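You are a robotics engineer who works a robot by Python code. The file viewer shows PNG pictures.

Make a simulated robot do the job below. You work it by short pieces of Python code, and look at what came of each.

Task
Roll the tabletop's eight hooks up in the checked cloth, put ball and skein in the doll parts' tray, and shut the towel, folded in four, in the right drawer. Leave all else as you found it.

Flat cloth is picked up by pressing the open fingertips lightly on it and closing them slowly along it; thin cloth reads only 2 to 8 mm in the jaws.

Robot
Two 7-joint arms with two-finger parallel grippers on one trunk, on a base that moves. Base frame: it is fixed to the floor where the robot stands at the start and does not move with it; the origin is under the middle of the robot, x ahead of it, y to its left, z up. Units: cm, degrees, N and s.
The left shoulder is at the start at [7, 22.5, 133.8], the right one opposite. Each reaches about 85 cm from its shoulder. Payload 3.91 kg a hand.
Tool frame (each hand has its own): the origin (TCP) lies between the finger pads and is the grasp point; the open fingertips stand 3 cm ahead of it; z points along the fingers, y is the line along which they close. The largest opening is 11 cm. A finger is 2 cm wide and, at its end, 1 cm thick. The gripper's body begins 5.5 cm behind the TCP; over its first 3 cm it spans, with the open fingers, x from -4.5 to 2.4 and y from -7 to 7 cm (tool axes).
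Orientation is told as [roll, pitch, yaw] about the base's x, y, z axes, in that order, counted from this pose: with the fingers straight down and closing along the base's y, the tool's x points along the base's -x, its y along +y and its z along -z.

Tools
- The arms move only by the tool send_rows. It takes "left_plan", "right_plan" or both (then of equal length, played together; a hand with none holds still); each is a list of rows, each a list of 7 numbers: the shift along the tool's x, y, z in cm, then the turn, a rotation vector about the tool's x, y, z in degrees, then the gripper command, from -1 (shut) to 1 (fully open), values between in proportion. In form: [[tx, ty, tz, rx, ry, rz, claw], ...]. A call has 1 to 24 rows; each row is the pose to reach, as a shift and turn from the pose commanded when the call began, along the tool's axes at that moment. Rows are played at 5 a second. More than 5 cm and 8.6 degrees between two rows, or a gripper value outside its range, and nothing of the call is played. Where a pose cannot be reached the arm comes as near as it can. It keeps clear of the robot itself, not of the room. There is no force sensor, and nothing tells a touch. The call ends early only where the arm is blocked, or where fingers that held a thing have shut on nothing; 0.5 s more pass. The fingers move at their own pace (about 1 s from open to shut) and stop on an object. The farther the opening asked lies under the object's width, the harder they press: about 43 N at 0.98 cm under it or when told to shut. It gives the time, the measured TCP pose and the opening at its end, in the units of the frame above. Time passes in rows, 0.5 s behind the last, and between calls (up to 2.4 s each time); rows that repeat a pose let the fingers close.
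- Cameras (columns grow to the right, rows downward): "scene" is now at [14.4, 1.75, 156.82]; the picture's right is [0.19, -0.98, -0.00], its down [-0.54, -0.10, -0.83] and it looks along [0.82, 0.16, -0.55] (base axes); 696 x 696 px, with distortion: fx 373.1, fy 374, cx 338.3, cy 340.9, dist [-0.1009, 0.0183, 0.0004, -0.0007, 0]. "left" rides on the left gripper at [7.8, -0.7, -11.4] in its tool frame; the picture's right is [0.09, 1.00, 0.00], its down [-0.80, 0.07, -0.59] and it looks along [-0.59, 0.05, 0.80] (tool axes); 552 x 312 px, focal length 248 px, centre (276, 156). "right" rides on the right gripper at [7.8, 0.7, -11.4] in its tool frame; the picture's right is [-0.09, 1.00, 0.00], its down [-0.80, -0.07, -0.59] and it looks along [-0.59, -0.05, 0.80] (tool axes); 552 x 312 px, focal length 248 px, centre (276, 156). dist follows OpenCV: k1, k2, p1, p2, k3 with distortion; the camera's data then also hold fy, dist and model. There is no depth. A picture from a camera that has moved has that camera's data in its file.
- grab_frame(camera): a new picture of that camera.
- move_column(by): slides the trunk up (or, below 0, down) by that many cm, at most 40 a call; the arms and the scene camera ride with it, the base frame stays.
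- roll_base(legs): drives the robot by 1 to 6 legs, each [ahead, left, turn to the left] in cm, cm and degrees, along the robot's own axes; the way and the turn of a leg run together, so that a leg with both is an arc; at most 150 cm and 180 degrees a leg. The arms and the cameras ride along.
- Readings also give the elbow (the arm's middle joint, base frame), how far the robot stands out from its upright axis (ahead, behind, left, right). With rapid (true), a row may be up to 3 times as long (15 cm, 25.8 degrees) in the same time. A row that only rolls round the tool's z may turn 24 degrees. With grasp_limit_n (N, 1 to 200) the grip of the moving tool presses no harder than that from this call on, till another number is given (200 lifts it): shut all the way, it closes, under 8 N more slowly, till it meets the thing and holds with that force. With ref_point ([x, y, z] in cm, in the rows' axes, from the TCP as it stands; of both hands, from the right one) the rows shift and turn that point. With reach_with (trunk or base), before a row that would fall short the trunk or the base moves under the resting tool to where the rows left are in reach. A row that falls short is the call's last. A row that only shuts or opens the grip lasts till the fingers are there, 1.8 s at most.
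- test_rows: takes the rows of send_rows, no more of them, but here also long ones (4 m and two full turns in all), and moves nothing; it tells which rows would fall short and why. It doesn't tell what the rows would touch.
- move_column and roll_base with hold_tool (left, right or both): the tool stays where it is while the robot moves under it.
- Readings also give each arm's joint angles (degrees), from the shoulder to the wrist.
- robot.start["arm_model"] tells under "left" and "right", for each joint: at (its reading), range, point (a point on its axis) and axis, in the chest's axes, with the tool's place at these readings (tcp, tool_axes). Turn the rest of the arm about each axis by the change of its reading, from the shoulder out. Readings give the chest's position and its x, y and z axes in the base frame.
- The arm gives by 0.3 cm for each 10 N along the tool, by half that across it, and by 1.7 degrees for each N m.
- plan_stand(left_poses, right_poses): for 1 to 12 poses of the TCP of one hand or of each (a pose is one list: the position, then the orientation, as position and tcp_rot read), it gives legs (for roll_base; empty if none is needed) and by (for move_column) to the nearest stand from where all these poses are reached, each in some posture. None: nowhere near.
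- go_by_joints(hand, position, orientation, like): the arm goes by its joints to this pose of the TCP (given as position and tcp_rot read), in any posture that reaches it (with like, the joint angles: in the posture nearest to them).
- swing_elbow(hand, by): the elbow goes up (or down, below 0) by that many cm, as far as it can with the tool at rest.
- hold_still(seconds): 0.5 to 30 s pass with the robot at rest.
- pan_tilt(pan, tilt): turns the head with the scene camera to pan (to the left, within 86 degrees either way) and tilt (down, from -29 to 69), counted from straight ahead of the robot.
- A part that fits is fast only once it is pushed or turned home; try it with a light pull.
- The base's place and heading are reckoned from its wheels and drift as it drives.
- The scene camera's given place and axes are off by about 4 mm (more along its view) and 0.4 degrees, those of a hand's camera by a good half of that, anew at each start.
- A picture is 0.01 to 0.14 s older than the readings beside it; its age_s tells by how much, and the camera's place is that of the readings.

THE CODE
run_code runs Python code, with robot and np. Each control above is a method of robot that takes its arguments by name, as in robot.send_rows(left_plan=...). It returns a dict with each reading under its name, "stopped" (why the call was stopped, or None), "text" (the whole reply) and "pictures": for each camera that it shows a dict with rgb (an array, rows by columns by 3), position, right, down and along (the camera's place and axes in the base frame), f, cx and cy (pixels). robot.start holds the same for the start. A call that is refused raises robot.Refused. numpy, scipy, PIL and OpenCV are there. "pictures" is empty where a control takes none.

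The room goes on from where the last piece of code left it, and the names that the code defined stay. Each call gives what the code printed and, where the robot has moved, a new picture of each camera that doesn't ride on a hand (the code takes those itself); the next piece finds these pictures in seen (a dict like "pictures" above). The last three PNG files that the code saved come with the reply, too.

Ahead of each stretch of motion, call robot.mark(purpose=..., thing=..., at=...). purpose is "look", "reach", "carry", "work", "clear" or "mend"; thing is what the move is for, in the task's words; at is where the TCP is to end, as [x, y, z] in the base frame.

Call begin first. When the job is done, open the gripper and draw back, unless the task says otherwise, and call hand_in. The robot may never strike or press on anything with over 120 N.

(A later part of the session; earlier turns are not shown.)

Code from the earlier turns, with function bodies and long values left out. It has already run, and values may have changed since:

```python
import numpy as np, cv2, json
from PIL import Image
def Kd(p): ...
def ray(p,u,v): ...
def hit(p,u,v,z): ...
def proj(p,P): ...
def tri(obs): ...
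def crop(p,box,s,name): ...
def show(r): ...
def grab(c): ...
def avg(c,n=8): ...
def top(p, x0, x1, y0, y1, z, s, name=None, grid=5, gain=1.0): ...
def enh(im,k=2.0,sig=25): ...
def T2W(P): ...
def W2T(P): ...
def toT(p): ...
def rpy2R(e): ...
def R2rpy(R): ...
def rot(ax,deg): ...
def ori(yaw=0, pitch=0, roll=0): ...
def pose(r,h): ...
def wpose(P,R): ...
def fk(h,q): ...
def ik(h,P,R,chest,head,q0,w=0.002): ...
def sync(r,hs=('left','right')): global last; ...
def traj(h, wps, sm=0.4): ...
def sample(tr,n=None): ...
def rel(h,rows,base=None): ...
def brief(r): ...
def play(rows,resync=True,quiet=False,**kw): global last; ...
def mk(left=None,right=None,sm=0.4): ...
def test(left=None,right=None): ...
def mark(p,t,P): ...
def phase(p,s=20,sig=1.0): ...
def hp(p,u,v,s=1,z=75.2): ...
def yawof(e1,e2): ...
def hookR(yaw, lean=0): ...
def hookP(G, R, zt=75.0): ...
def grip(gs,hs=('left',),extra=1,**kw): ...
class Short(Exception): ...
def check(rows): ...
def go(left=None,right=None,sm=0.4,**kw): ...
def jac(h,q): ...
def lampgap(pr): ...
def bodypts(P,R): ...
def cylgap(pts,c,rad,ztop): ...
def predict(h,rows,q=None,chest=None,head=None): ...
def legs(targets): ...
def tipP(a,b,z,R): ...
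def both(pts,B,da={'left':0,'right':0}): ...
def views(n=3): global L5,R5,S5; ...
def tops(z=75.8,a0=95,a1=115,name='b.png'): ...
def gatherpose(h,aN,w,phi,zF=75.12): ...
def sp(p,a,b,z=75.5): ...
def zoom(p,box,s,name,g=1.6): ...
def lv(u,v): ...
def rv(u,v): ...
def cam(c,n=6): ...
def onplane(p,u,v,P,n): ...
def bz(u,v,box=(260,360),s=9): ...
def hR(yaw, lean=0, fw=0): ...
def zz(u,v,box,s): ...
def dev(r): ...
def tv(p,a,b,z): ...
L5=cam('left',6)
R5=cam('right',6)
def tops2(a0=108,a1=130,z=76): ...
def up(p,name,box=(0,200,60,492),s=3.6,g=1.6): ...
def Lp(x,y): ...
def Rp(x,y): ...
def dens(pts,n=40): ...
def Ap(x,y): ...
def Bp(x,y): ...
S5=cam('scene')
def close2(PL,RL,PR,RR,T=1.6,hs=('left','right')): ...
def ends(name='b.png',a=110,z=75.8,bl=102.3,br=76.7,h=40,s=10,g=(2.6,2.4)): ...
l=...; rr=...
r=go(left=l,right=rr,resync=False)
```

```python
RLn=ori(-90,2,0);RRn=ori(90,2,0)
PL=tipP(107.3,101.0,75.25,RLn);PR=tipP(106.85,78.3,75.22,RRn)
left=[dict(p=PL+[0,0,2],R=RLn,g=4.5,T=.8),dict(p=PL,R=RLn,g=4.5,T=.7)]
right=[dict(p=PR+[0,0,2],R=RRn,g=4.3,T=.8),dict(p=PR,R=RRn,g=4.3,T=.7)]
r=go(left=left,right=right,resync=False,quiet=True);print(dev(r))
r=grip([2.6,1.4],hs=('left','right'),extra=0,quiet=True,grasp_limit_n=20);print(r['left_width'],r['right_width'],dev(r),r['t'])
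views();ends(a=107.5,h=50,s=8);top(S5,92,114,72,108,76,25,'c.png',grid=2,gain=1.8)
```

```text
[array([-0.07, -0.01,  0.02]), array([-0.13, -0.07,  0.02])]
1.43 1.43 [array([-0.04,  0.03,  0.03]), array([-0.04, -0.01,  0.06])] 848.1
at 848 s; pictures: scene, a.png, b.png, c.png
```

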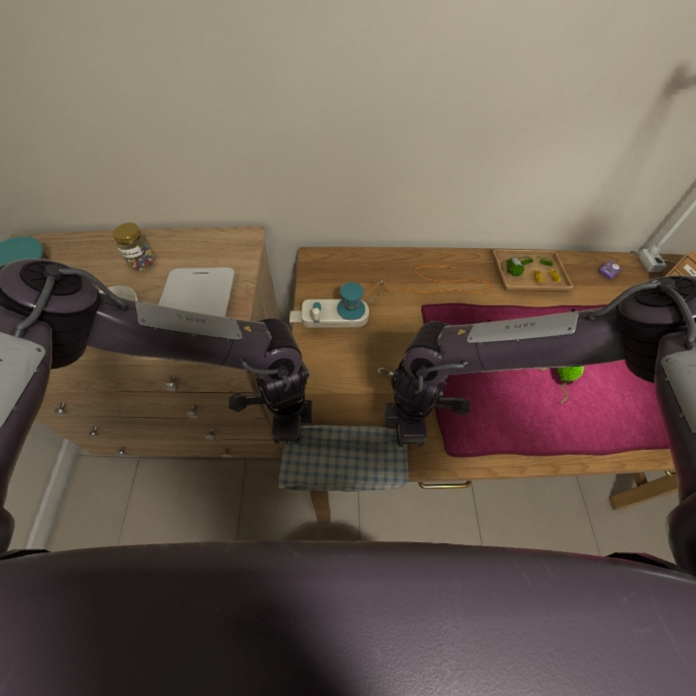

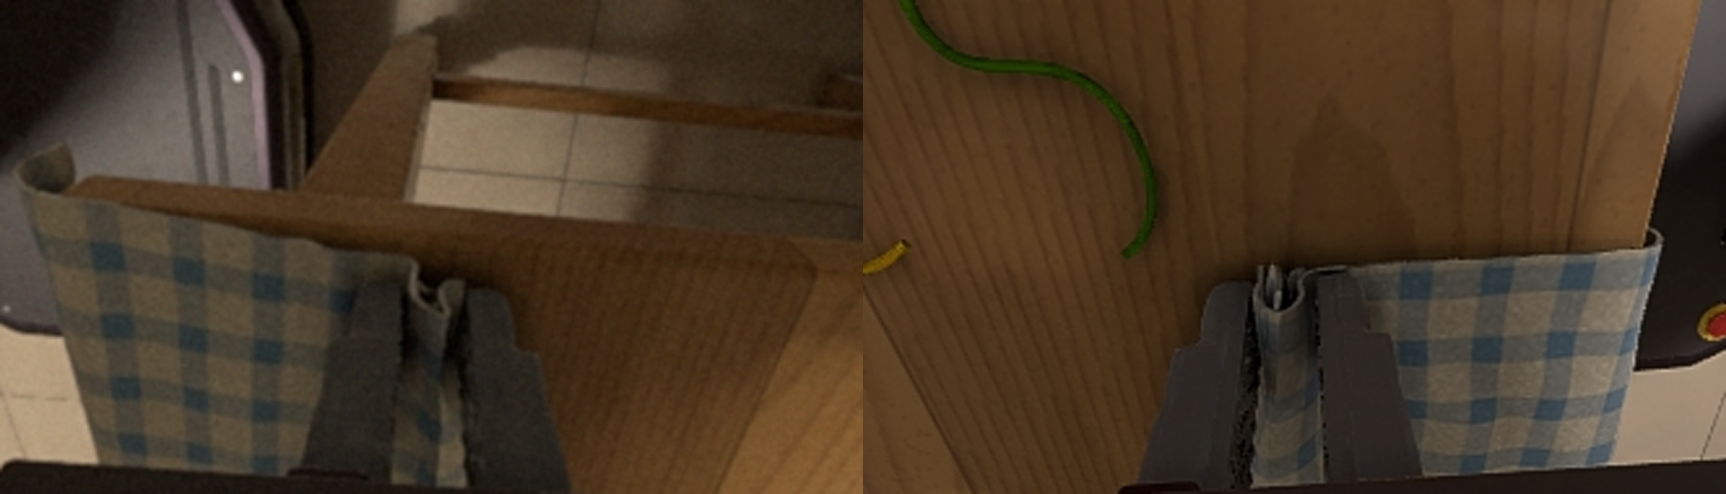

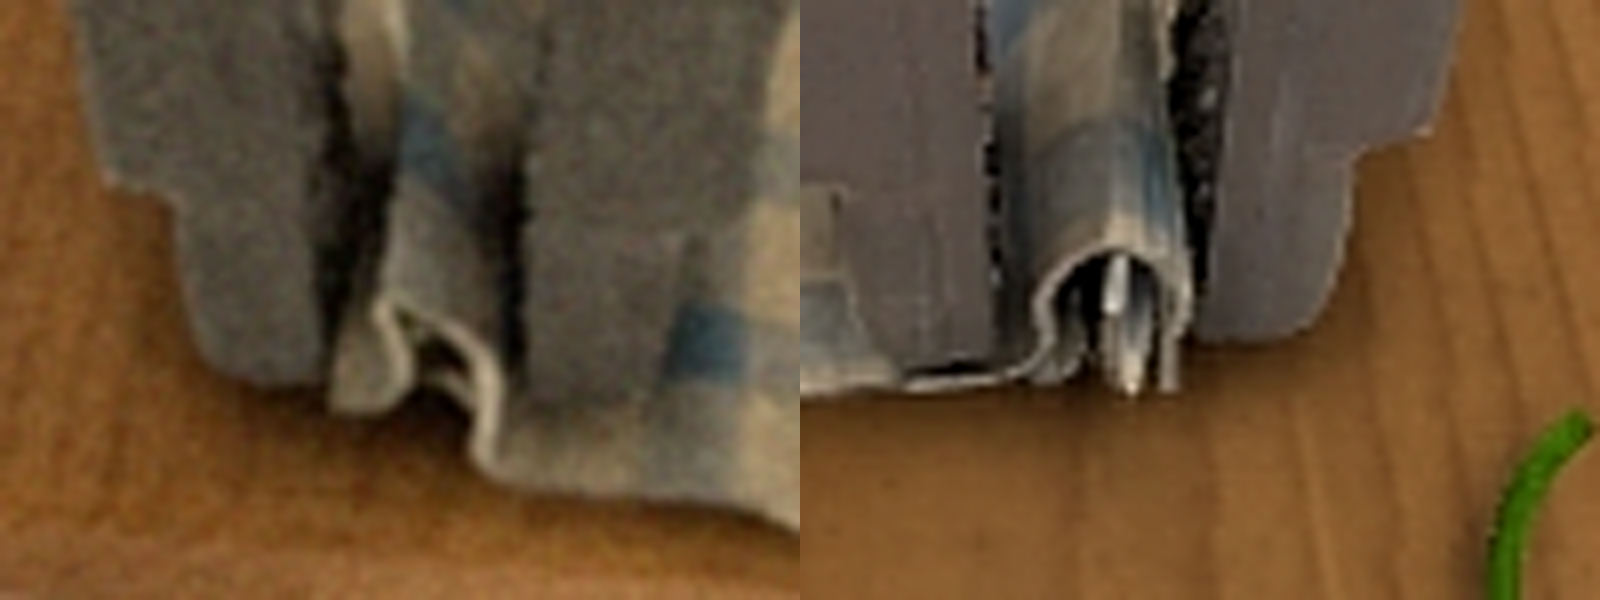

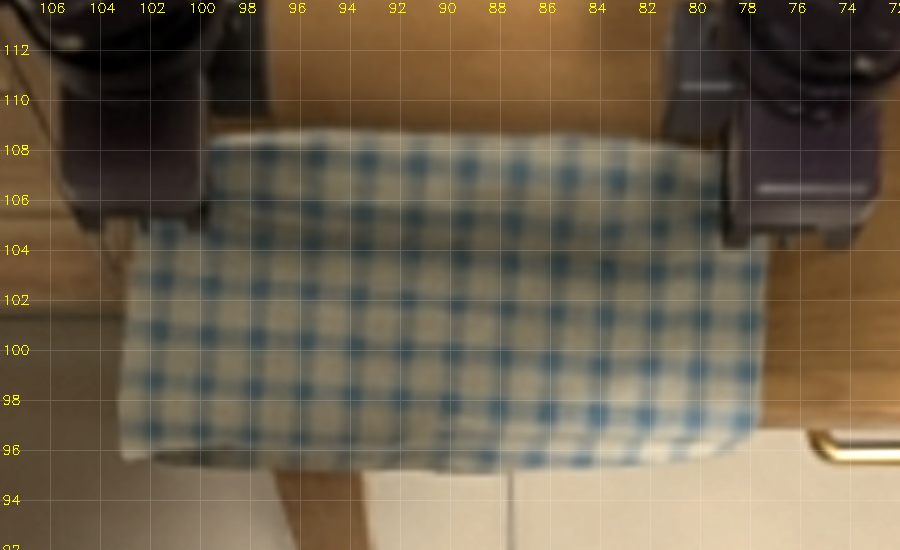

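```python
r=grip([.2],hs=('left','right'),extra=1,quiet=True,grasp_limit_n=16);print(r['left_width'],r['right_width'],dev(r),r['t'])
mark('work','checked cloth',[110.3,90,79])
left=[dict(p=tipP(107.8,101.1,78.5,RLn),R=RLn,g=.2,T=1.2)]
right=[dict(p=tipP(107.7,78.3,78.5,RRn),R=RRn,g=.2,T=1.2)]
r=go(left=left,right=right,resync=False);print(dev(r))
views();ends(a=107.7,z=79,h=50,s=8);top(S5,92,114,72,108,76,25,'c.png',grid=2,gain=1.8)
```

```text
0.47 0.47 [array([-0.09,  0.03,  0.03]), array([-0.08, -0.05,  0.08])] 850.2
left [107.85 101.16  81.51] rpy [ -2.1   0.1 -90.1] w 0.47 q [79.0, 19.8, -121.8, 88.0, -54.9, -7.5, 68.2] elb [101. 123. 125.]
right [107.74  78.26  81.56] rpy [ 1.9 -0.1 90. ] w 0.47 q [78.4, 28.8, -120.6, 91.6, -54.7, -9.6, 62.1] elb [100.  57. 125.]
t 852.4 chest [ 66.78  92.08 131.4 ] head -0.2 stopped None
[array([-0.05,  0.06,  0.01]), array([-0.07, -0.04,  0.06])]
at 853 s; pictures: scene, a.png, b.png, c.png
```

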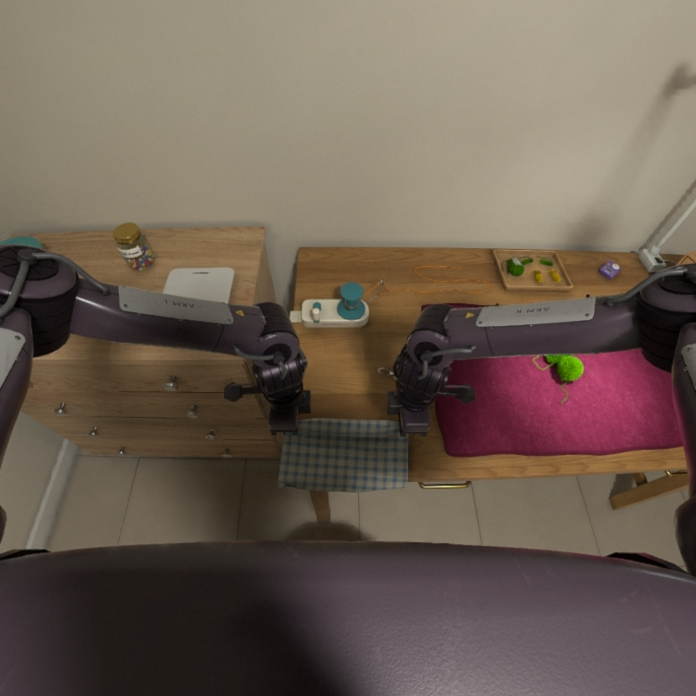

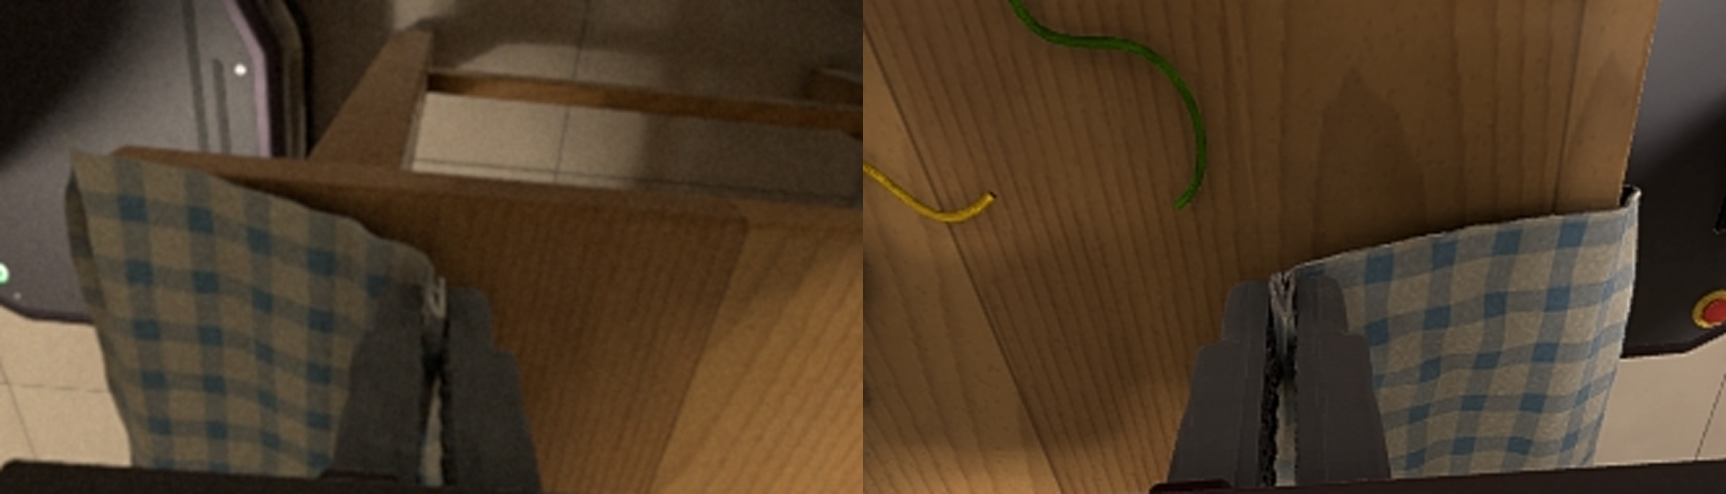

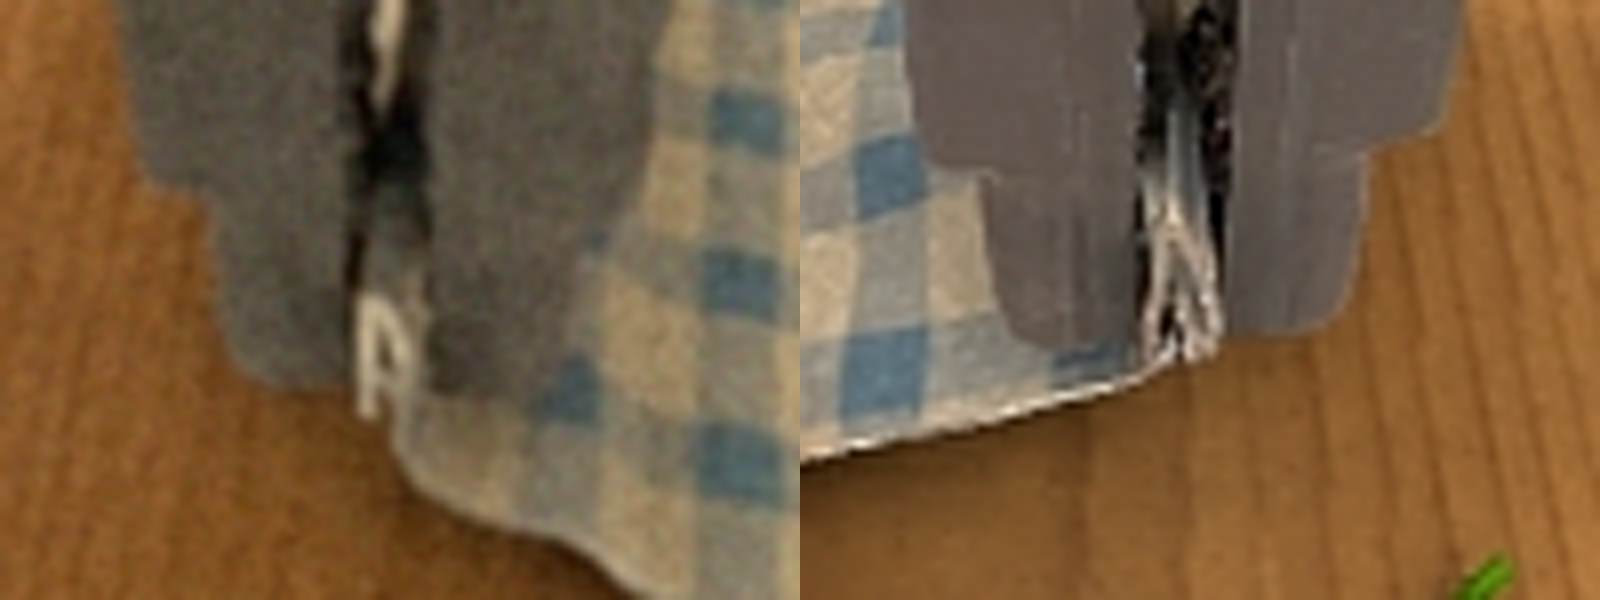

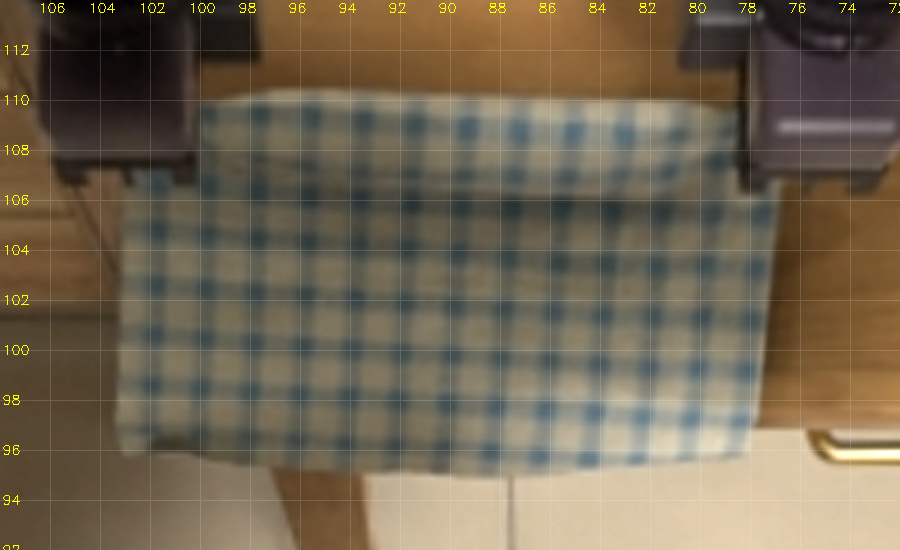

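```python
B={'left':101.3,'right':78.45}
mark('work','checked cloth',[115.3,90,78.5])
l,rr=both([dict(a=108.3,z=84.5,pit=0,g=.2,T=1.1),dict(a=111,z=89,pit=-3,g=.2,T=1.0),dict(a=118,z=89.7,pit=-5,g=.2,T=1.2),dict(a=125,z=89.3,pit=-8,g=.2,T=1.3)],B)
rows=mk(l,rr);pr=predict('right',rows['right']);print(lampgap(pr))
r=go(left=l,right=rr,resync=False);print(dev(r))
views();top(S5,100,138,72,108,76,25,'c.png',grid=2,gain=1.5)
```

```text
21.46146915292556
left [124.56 101.29  92.29] rpy [  7.9   0.  -90.1] w 0.47 q [91.5, 14.0, -119.6, 70.0, -58.3, 4.0, 58.7] elb [103. 120. 131.]
right [124.52  78.4   92.28] rpy [-7.8  0.1 90.2] w 0.47 q [90.6, 21.6, -117.2, 73.1, -59.3, 1.5, 53.4] elb [102.  60. 131.]
t 858.6 chest [ 66.9   92.09 131.42] head -0.2 stopped None
[array([-0.02, -0.01,  0.02]), array([-0.07, -0.05,  0.01])]
at 860 s; pictures: scene, a.png, c.png
```

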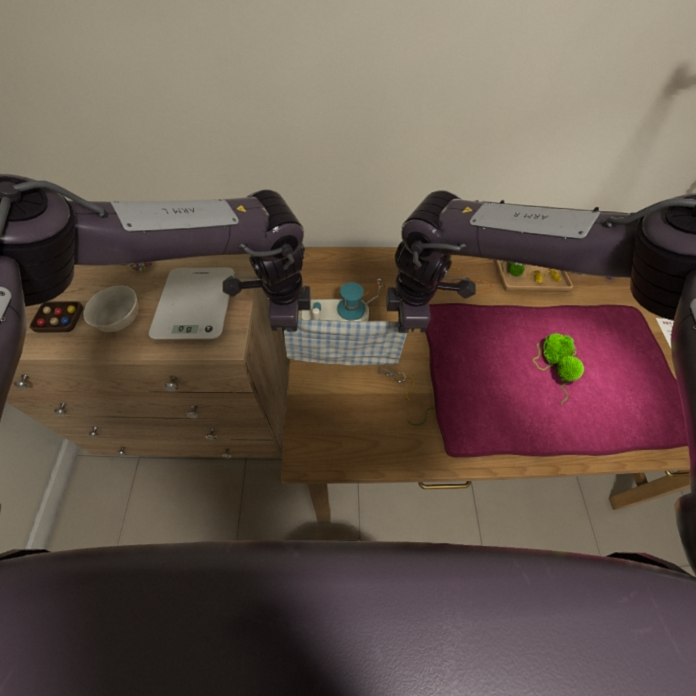

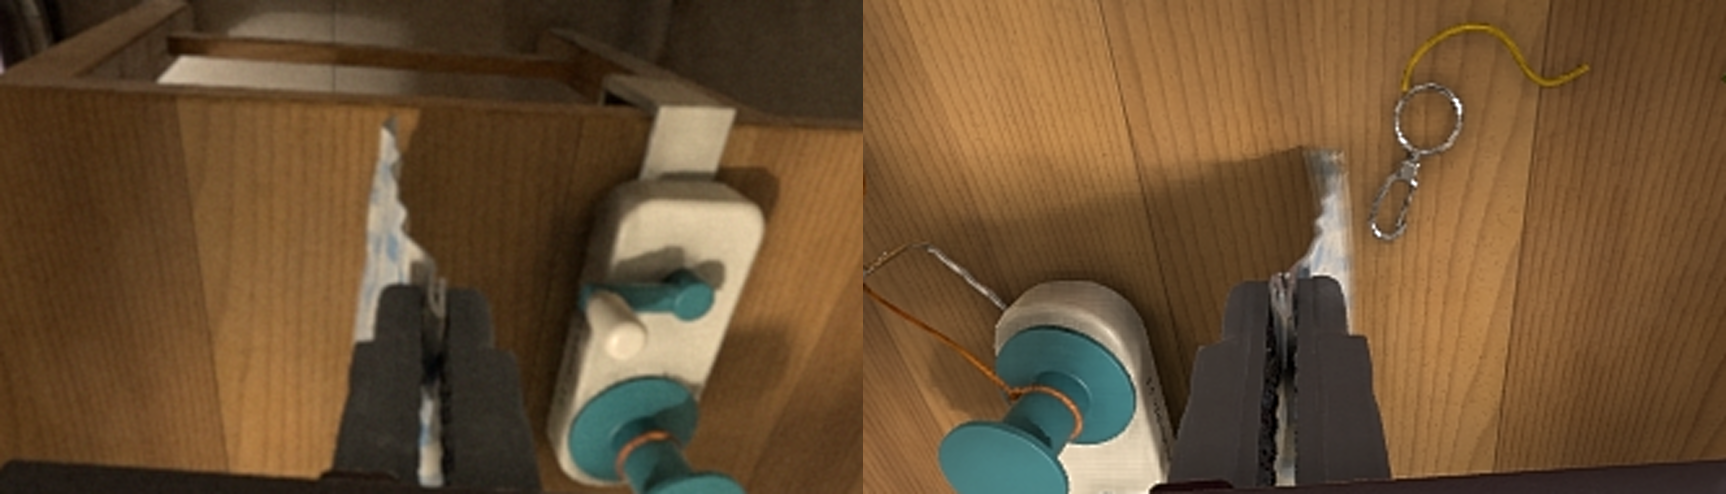

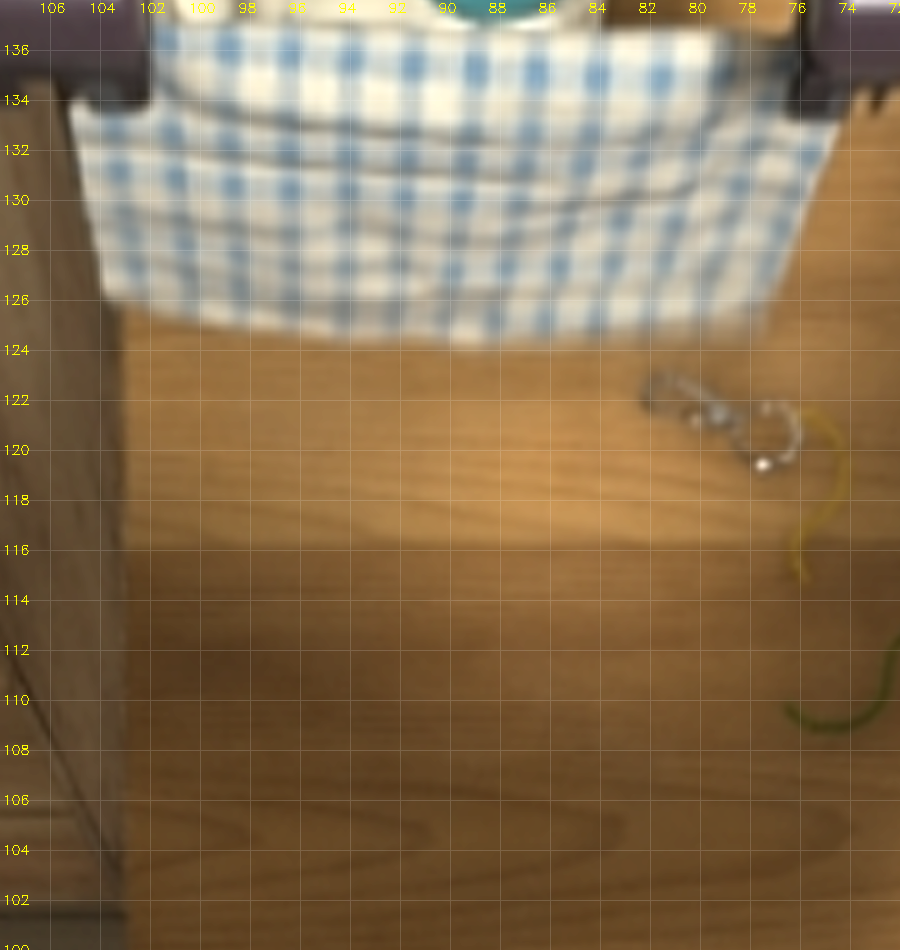

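```python
l,rr=both([dict(a=125.6,z=87.8,pit=-8,g=.2,T=.6),dict(a=121,z=82.8,pit=-2,g=.2,T=1.3),dict(a=115.3,z=77.6,pit=6,g=.2,T=1.5),dict(a=115.2,z=75.9,pit=10,g=.2,T=.8)],B)
r=go(left=l,right=rr,resync=False);print(dev(r))
views();top(S5,100,138,72,108,76,25,'c.png',grid=2,gain=1.5);ends(a=116,z=76,h=50,s=8)
```

```text
left [115.72 101.28  78.92] rpy [-10.1   0.1 -89.8] w 0.47 q [74.0, 6.2, -122.6, 52.9, -59.0, 14.1, 52.6] elb [102. 116. 122.]
right [115.66  78.42  78.86] rpy [ 9.8 -0.2 90. ] w 0.47 q [73.8, 13.9, -119.8, 57.3, -59.5, 10.7, 48.1] elb [101.  64. 122.]
t 865.2 chest [ 66.85  92.06 131.42] head -0.2 stopped None
[array([-0.  , -0.02,  0.07]), array([-0.06, -0.03,  0.01])]
at 865 s; pictures: scene, a.png, c.png, b.png
```

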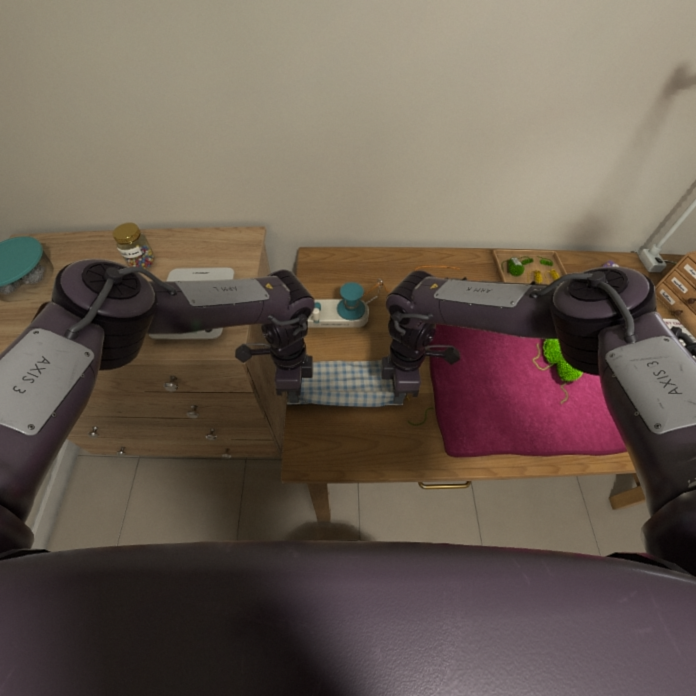

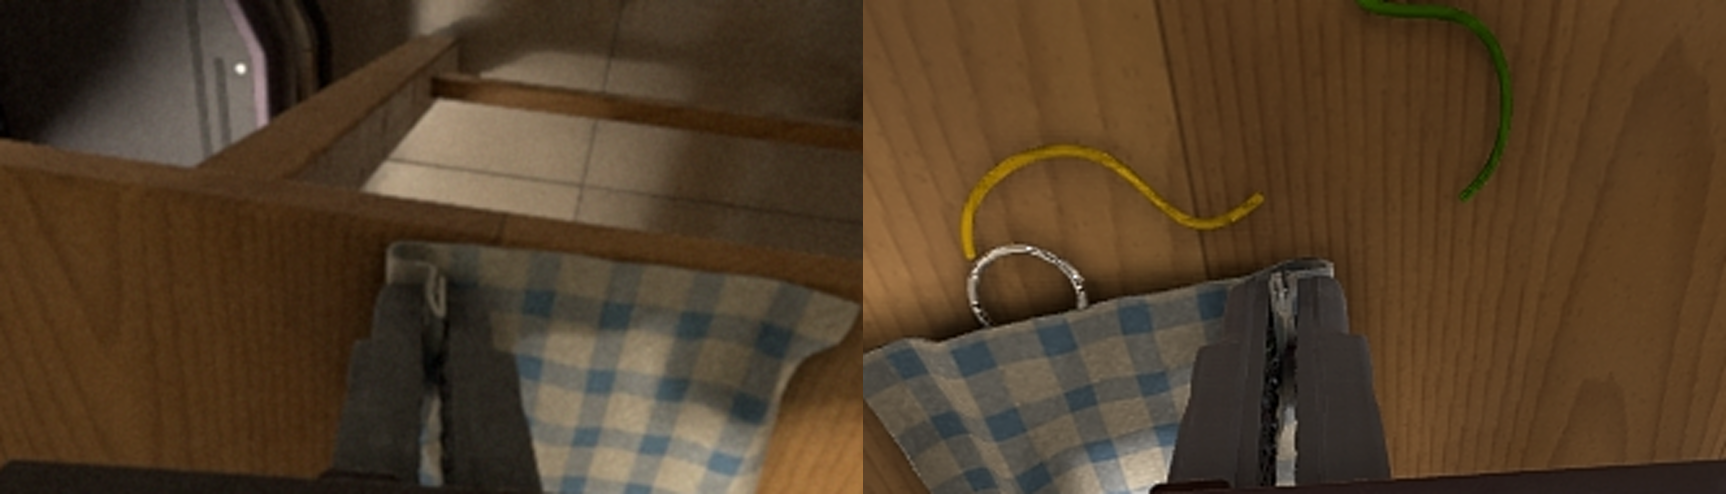

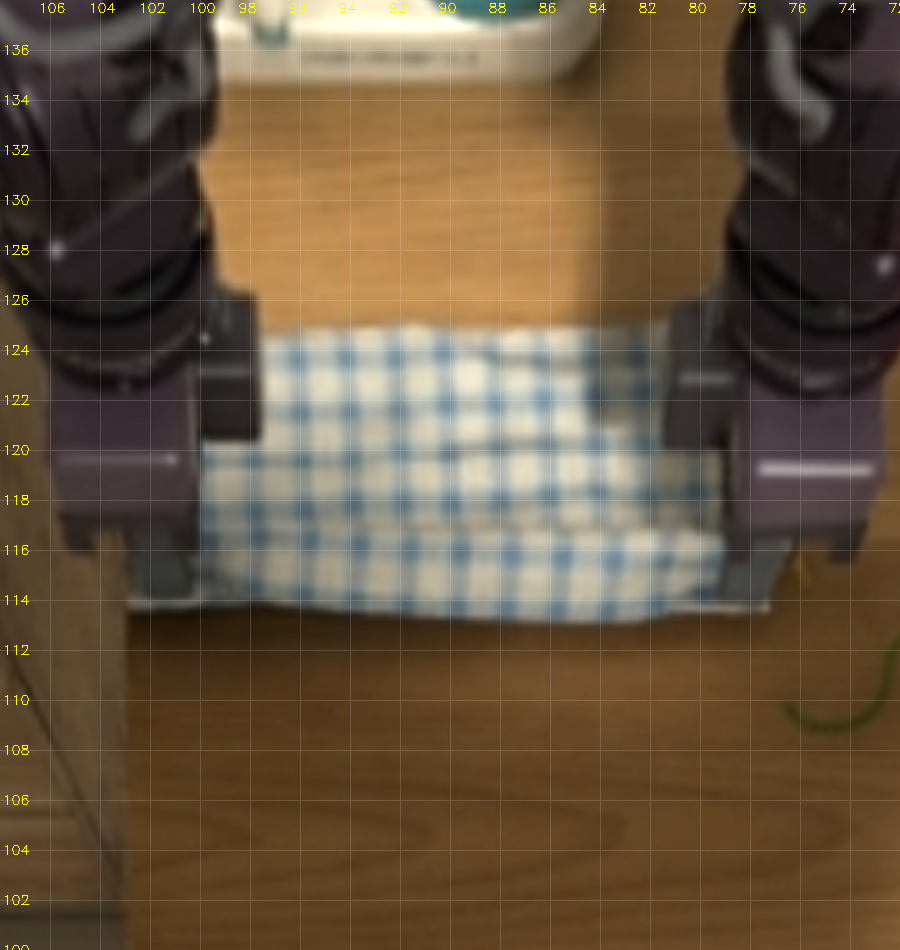

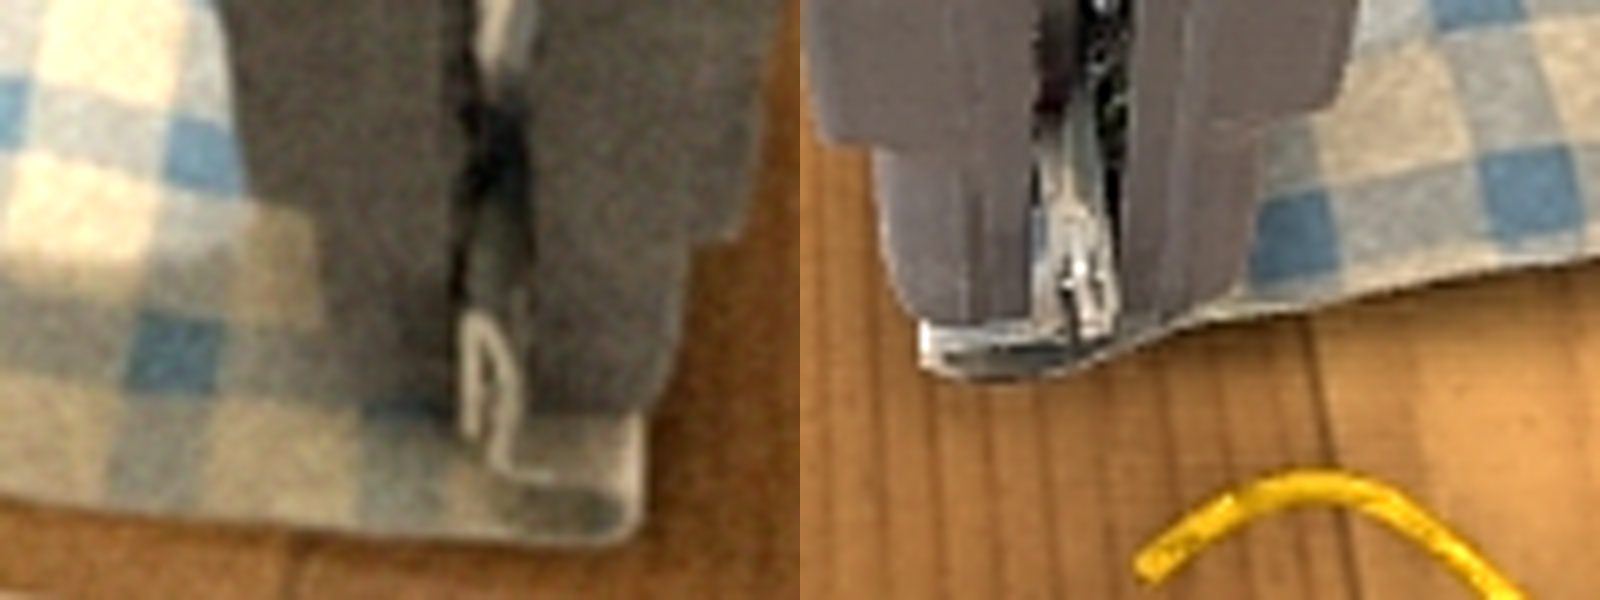

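```python
mark('reach','checked cloth',[124.5,90,83])
l,rr=both([dict(a=115.2,z=76.4,pit=10,g=2.2,T=.7),dict(a=115.5,z=79.5,pit=6,g=2.6,T=.7),dict(a=120,z=81.5,pit=-3,g=2.6,T=.7),dict(a=124,z=80.5,pit=-6,g=2.6,T=.8)],{'left':101.3,'right':78.7})
r=go(left=l,right=rr,resync=False,grasp_limit_n=30)
views();tops2(110,130,75.4)
```

```text
left [123.64 101.29  83.51] rpy [  5.9   0.2 -90.1] w 2.57 q [80.3, 9.0, -121.6, 57.7, -53.0, 3.4, 54.2] elb [102. 118. 125.]
right [123.63  78.67  83.52] rpy [-5.9  0.  90. ] w 2.51 q [79.7, 16.3, -118.7, 61.2, -53.5, 1.0, 49.4] elb [102.  63. 125.]
t 869.1 chest [ 66.89  92.08 131.37] head -0.2 stopped None
at 869 s; pictures: scene, a.png, b.png, c.png
```

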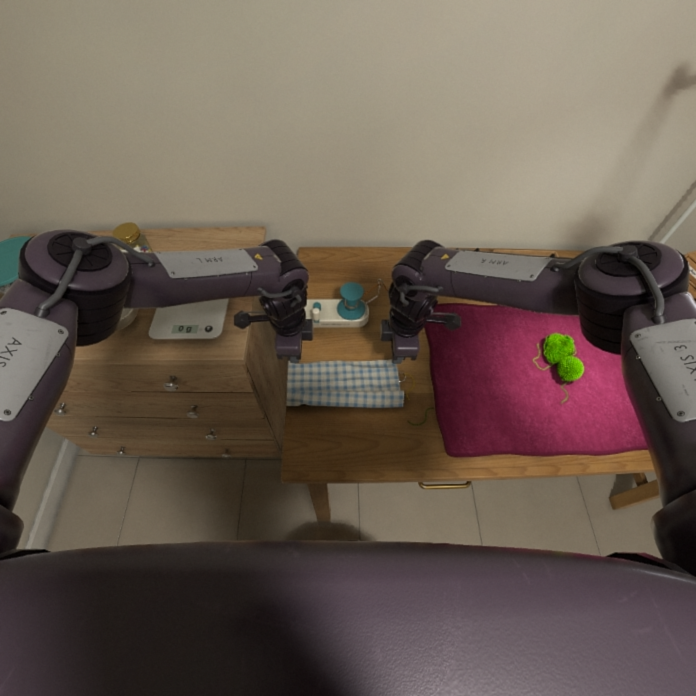

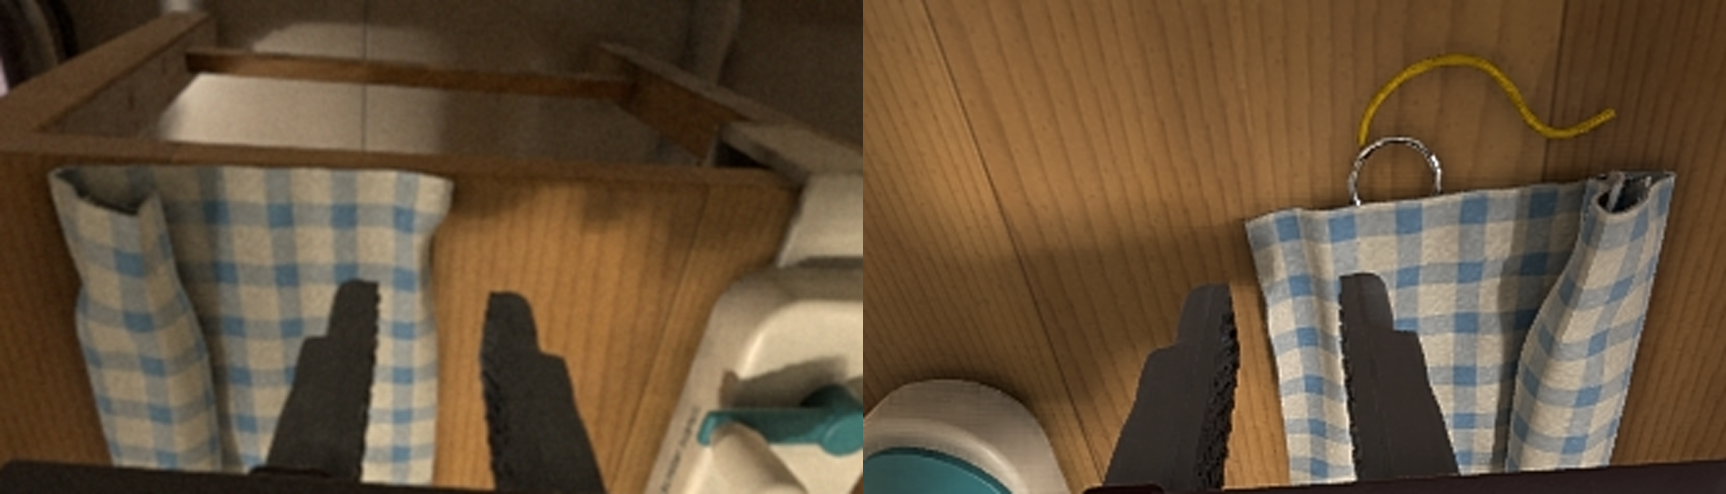

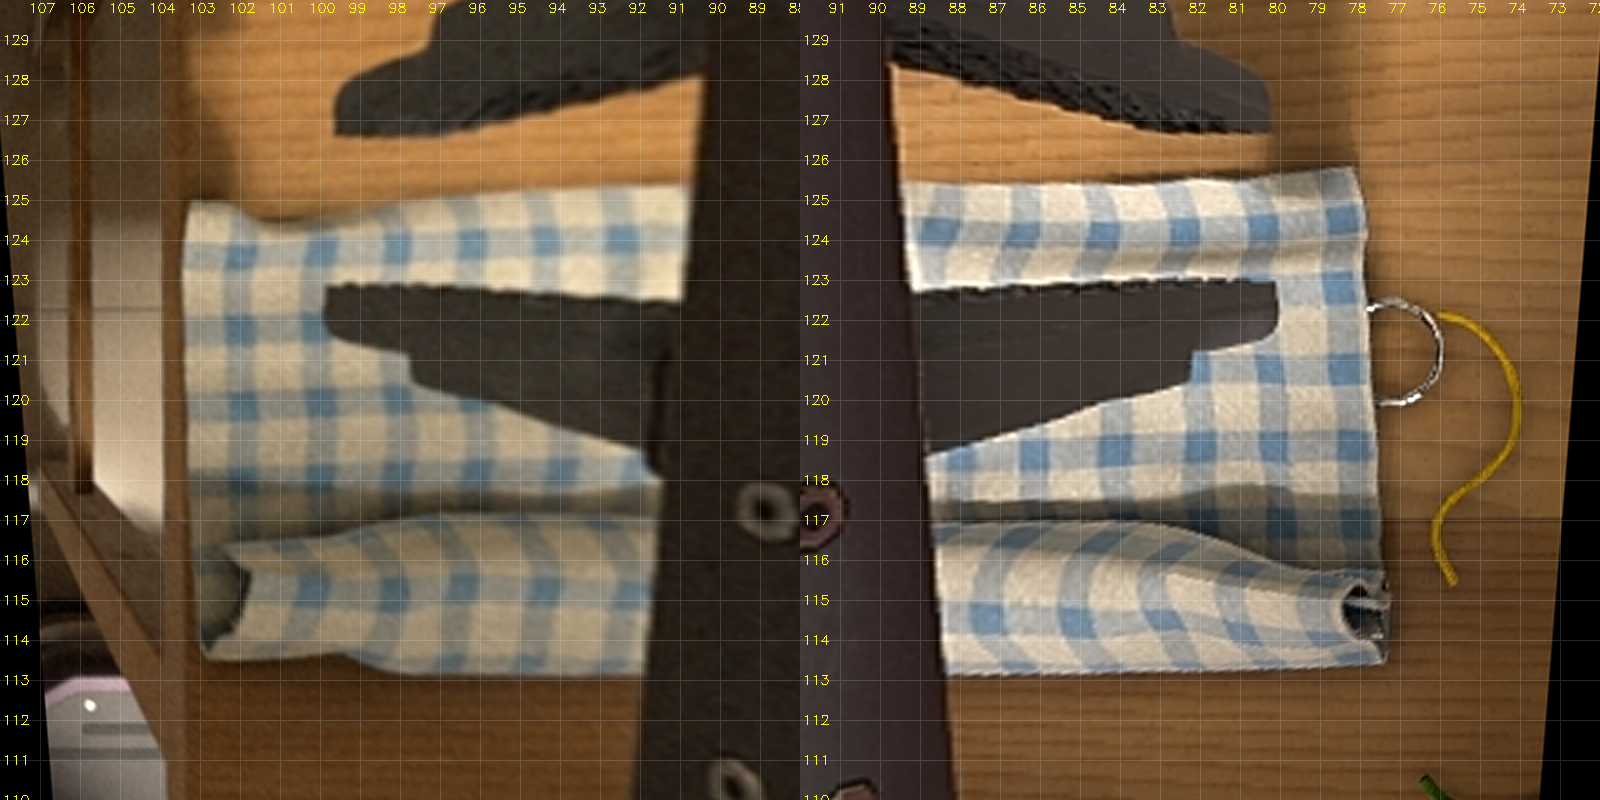

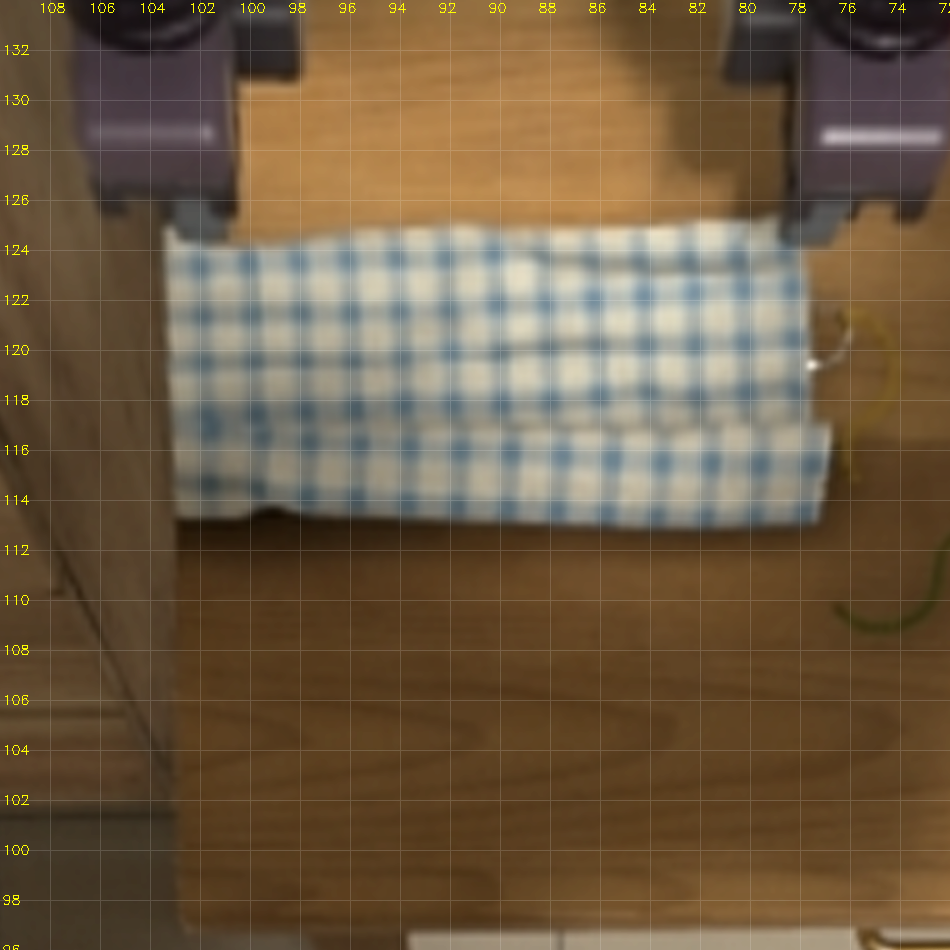

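```python
RLn=ori(-90,-2,0);RRn=ori(90,-2,0)
PL=tipP(124.0,101.9,75.1,RLn);PR=tipP(125.0,79.2,75.08,RRn)
left=[dict(p=PL+[0,0,1.5],R=RLn,g=2.0,T=.7),dict(p=PL,R=RLn,g=2.0,T=.6)]
right=[dict(p=PR+[0,0,1.5],R=RRn,g=1.9,T=.7),dict(p=PR,R=RRn,g=1.9,T=.6)]
r=go(left=left,right=right,resync=False,quiet=True);print(dev(r))
r=grip([0],hs=('left','right'),extra=1,quiet=True);print(r['left_width'],r['right_width'],dev(r),r['t'])
mark('work','checked cloth',[111.5,90,80])
B={'left':101.7,'right':79.0}
l,rr=both([dict(a=123.3,z=78,pit=-5,g=0,T=.7),dict(a=120,z=81.6,pit=-10,g=0,T=.7),dict(a=116,z=82.7,pit=-18,g=0,T=.7),dict(a=112.6,z=80.8,pit=-27,g=0,T=.7)],B,da={'left':-.4,'right':.2})
r=go(left=l,right=rr,resync=False);print(dev(r))
views();top(S5,104,126,72,108,76,25,'c.png',grid=2,gain=1.5);ends(a=115,z=76,bl=103,br=77.2,h=50,s=8)
```

```text
[array([ 0.04, -0.02,  0.11]), array([0.02, 0.01, 0.15])]
0.25 0.19 [array([0.06, 0.02, 0.07]), array([0.12, 0.12, 0.16])] 873.1
left [110.81 101.76  83.46] rpy [ 27.1   0.2 -90.1] w 0.25 q [78.8, 25.6, -125.3, 101.6, -41.7, -43.3, 67.8] elb [100. 126. 125.]
right [111.38  78.95  83.56] rpy [-26.8  -0.1  90. ] w 0.19 q [79.4, 32.8, -126.1, 103.6, -36.8, -42.1, 60.4] elb [ 99.  55. 126.]
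t 876.9 chest [ 66.75  92.09 131.44] head -0.2 stopped None
[array([-0.02,  0.06, -0.01]), array([-0.06, -0.05,  0.09])]
at 877 s; pictures: scene, a.png, c.png, b.png
```

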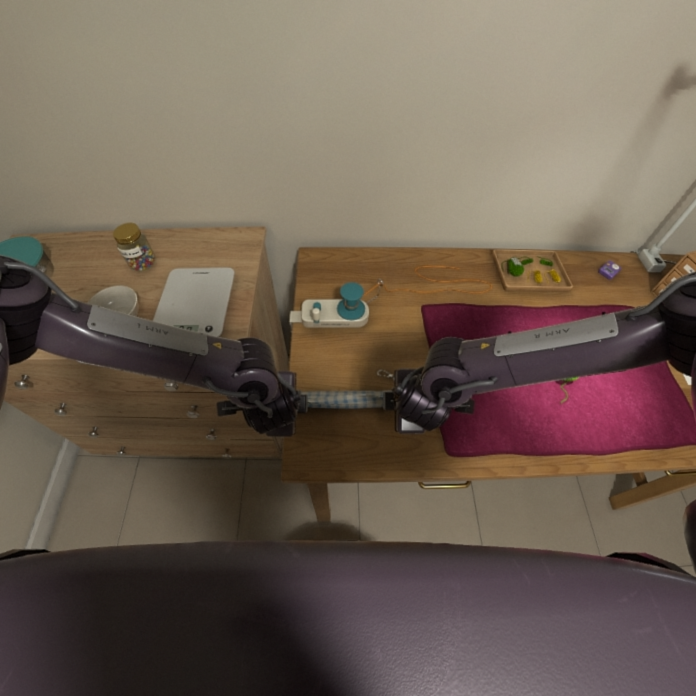

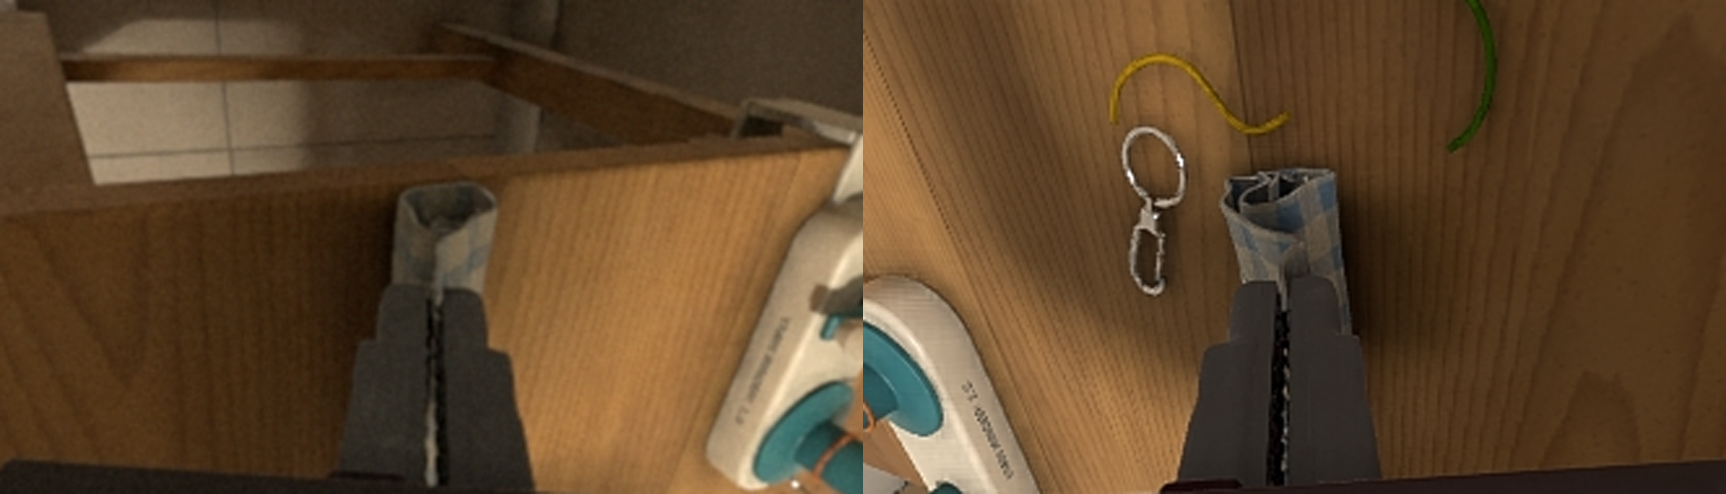

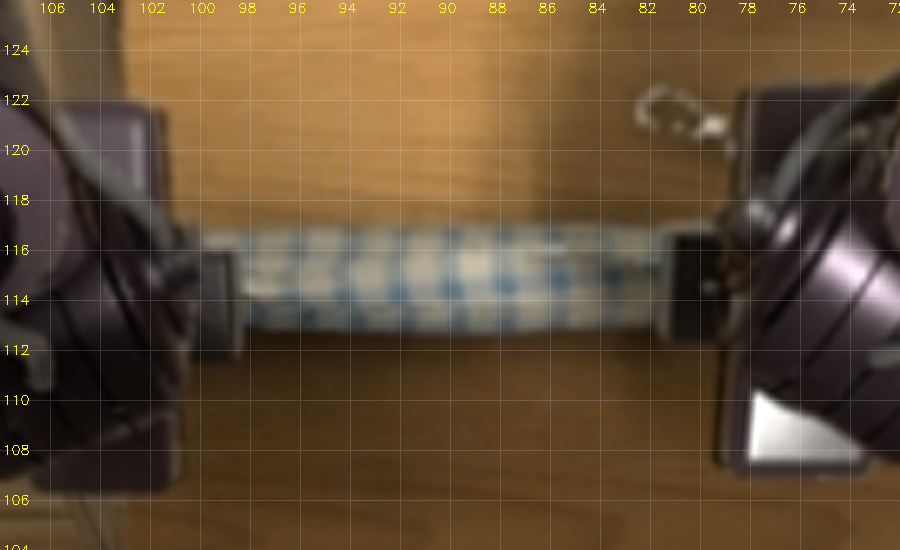

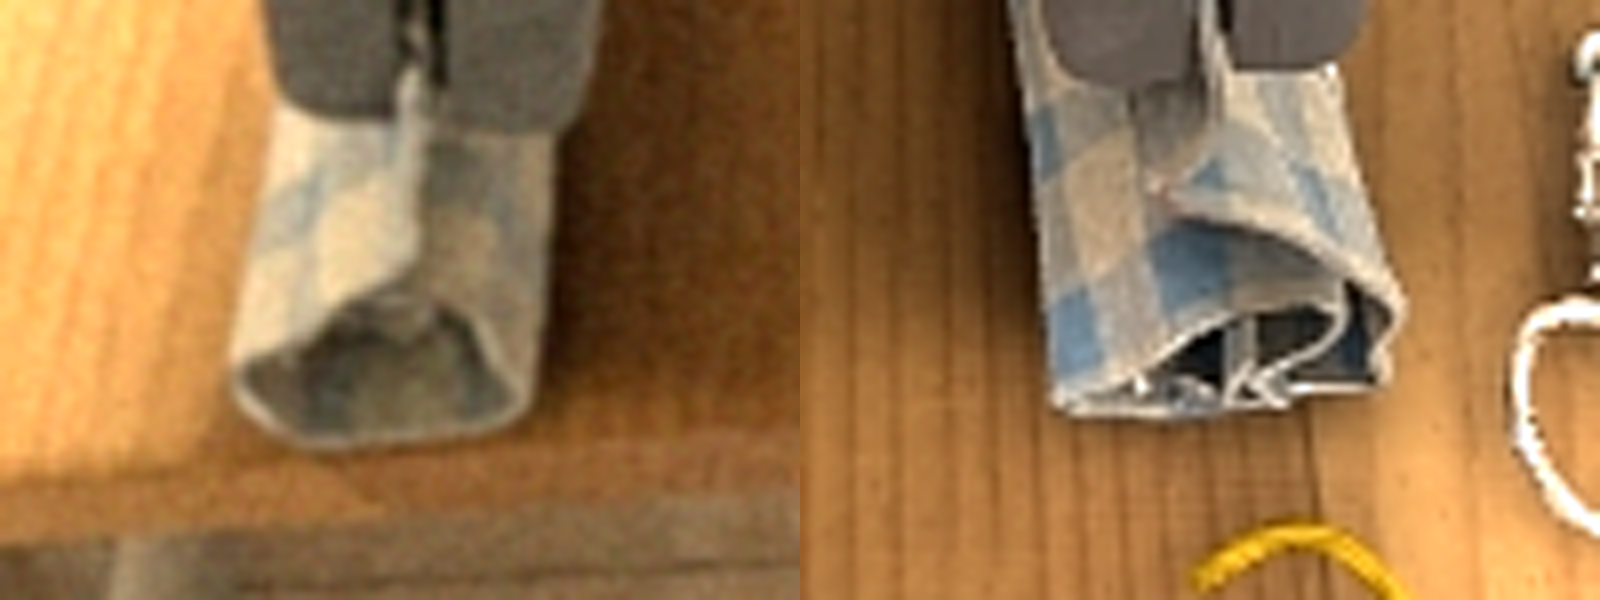

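```python
l,rr=both([dict(a=111.2,z=78.2,pit=-32,g=0,T=.7),dict(a=111.4,z=76.2,pit=-32,g=0,T=.6)],B,da={'left':-.2,'right':.1})
r=go(left=l,right=rr,resync=False,quiet=True);print(dev(r))
l,rr=both([dict(a=110.9,z=76.7,pit=-32,g=1.6,T=.6),dict(a=109.8,z=79.5,pit=-28,g=2.6,T=.6),dict(a=114.5,z=82,pit=-5,g=5.5,T=1.3)],{'left':101.5,'right':78.8})
r=go(left=l,right=rr,resync=False)
views();ends(a=115,z=76,bl=103,br=77.2,h=50,s=8)
Image.fromarray(np.hstack([top(L5,106,122,90,108,75.8,45,grid=1,gain=2.0),top(R5,106,122,72,90,75.8,45,grid=1,gain=1.8)])).save('c.png')
```

```text
[array([-0.05,  0.07,  0.02]), array([-0.09, -0.02,  0.04])]
left [114.14 101.53  85.04] rpy [  5.1  -0.2 -90.2] w 5.49 q [74.9, 24.2, -107.1, 84.1, -62.3, -15.9, 58.6] elb [100. 125. 124.]
right [114.18  78.76  85.05] rpy [-5.  -0.1 90. ] w 5.46 q [73.2, 31.1, -104.5, 86.5, -62.6, -17.2, 53.8] elb [ 99.  56. 123.]
t 882.5 chest [ 66.83  92.08 131.49] head -0.2 stopped None
at 882 s; pictures: scene, a.png, b.png, c.png
```

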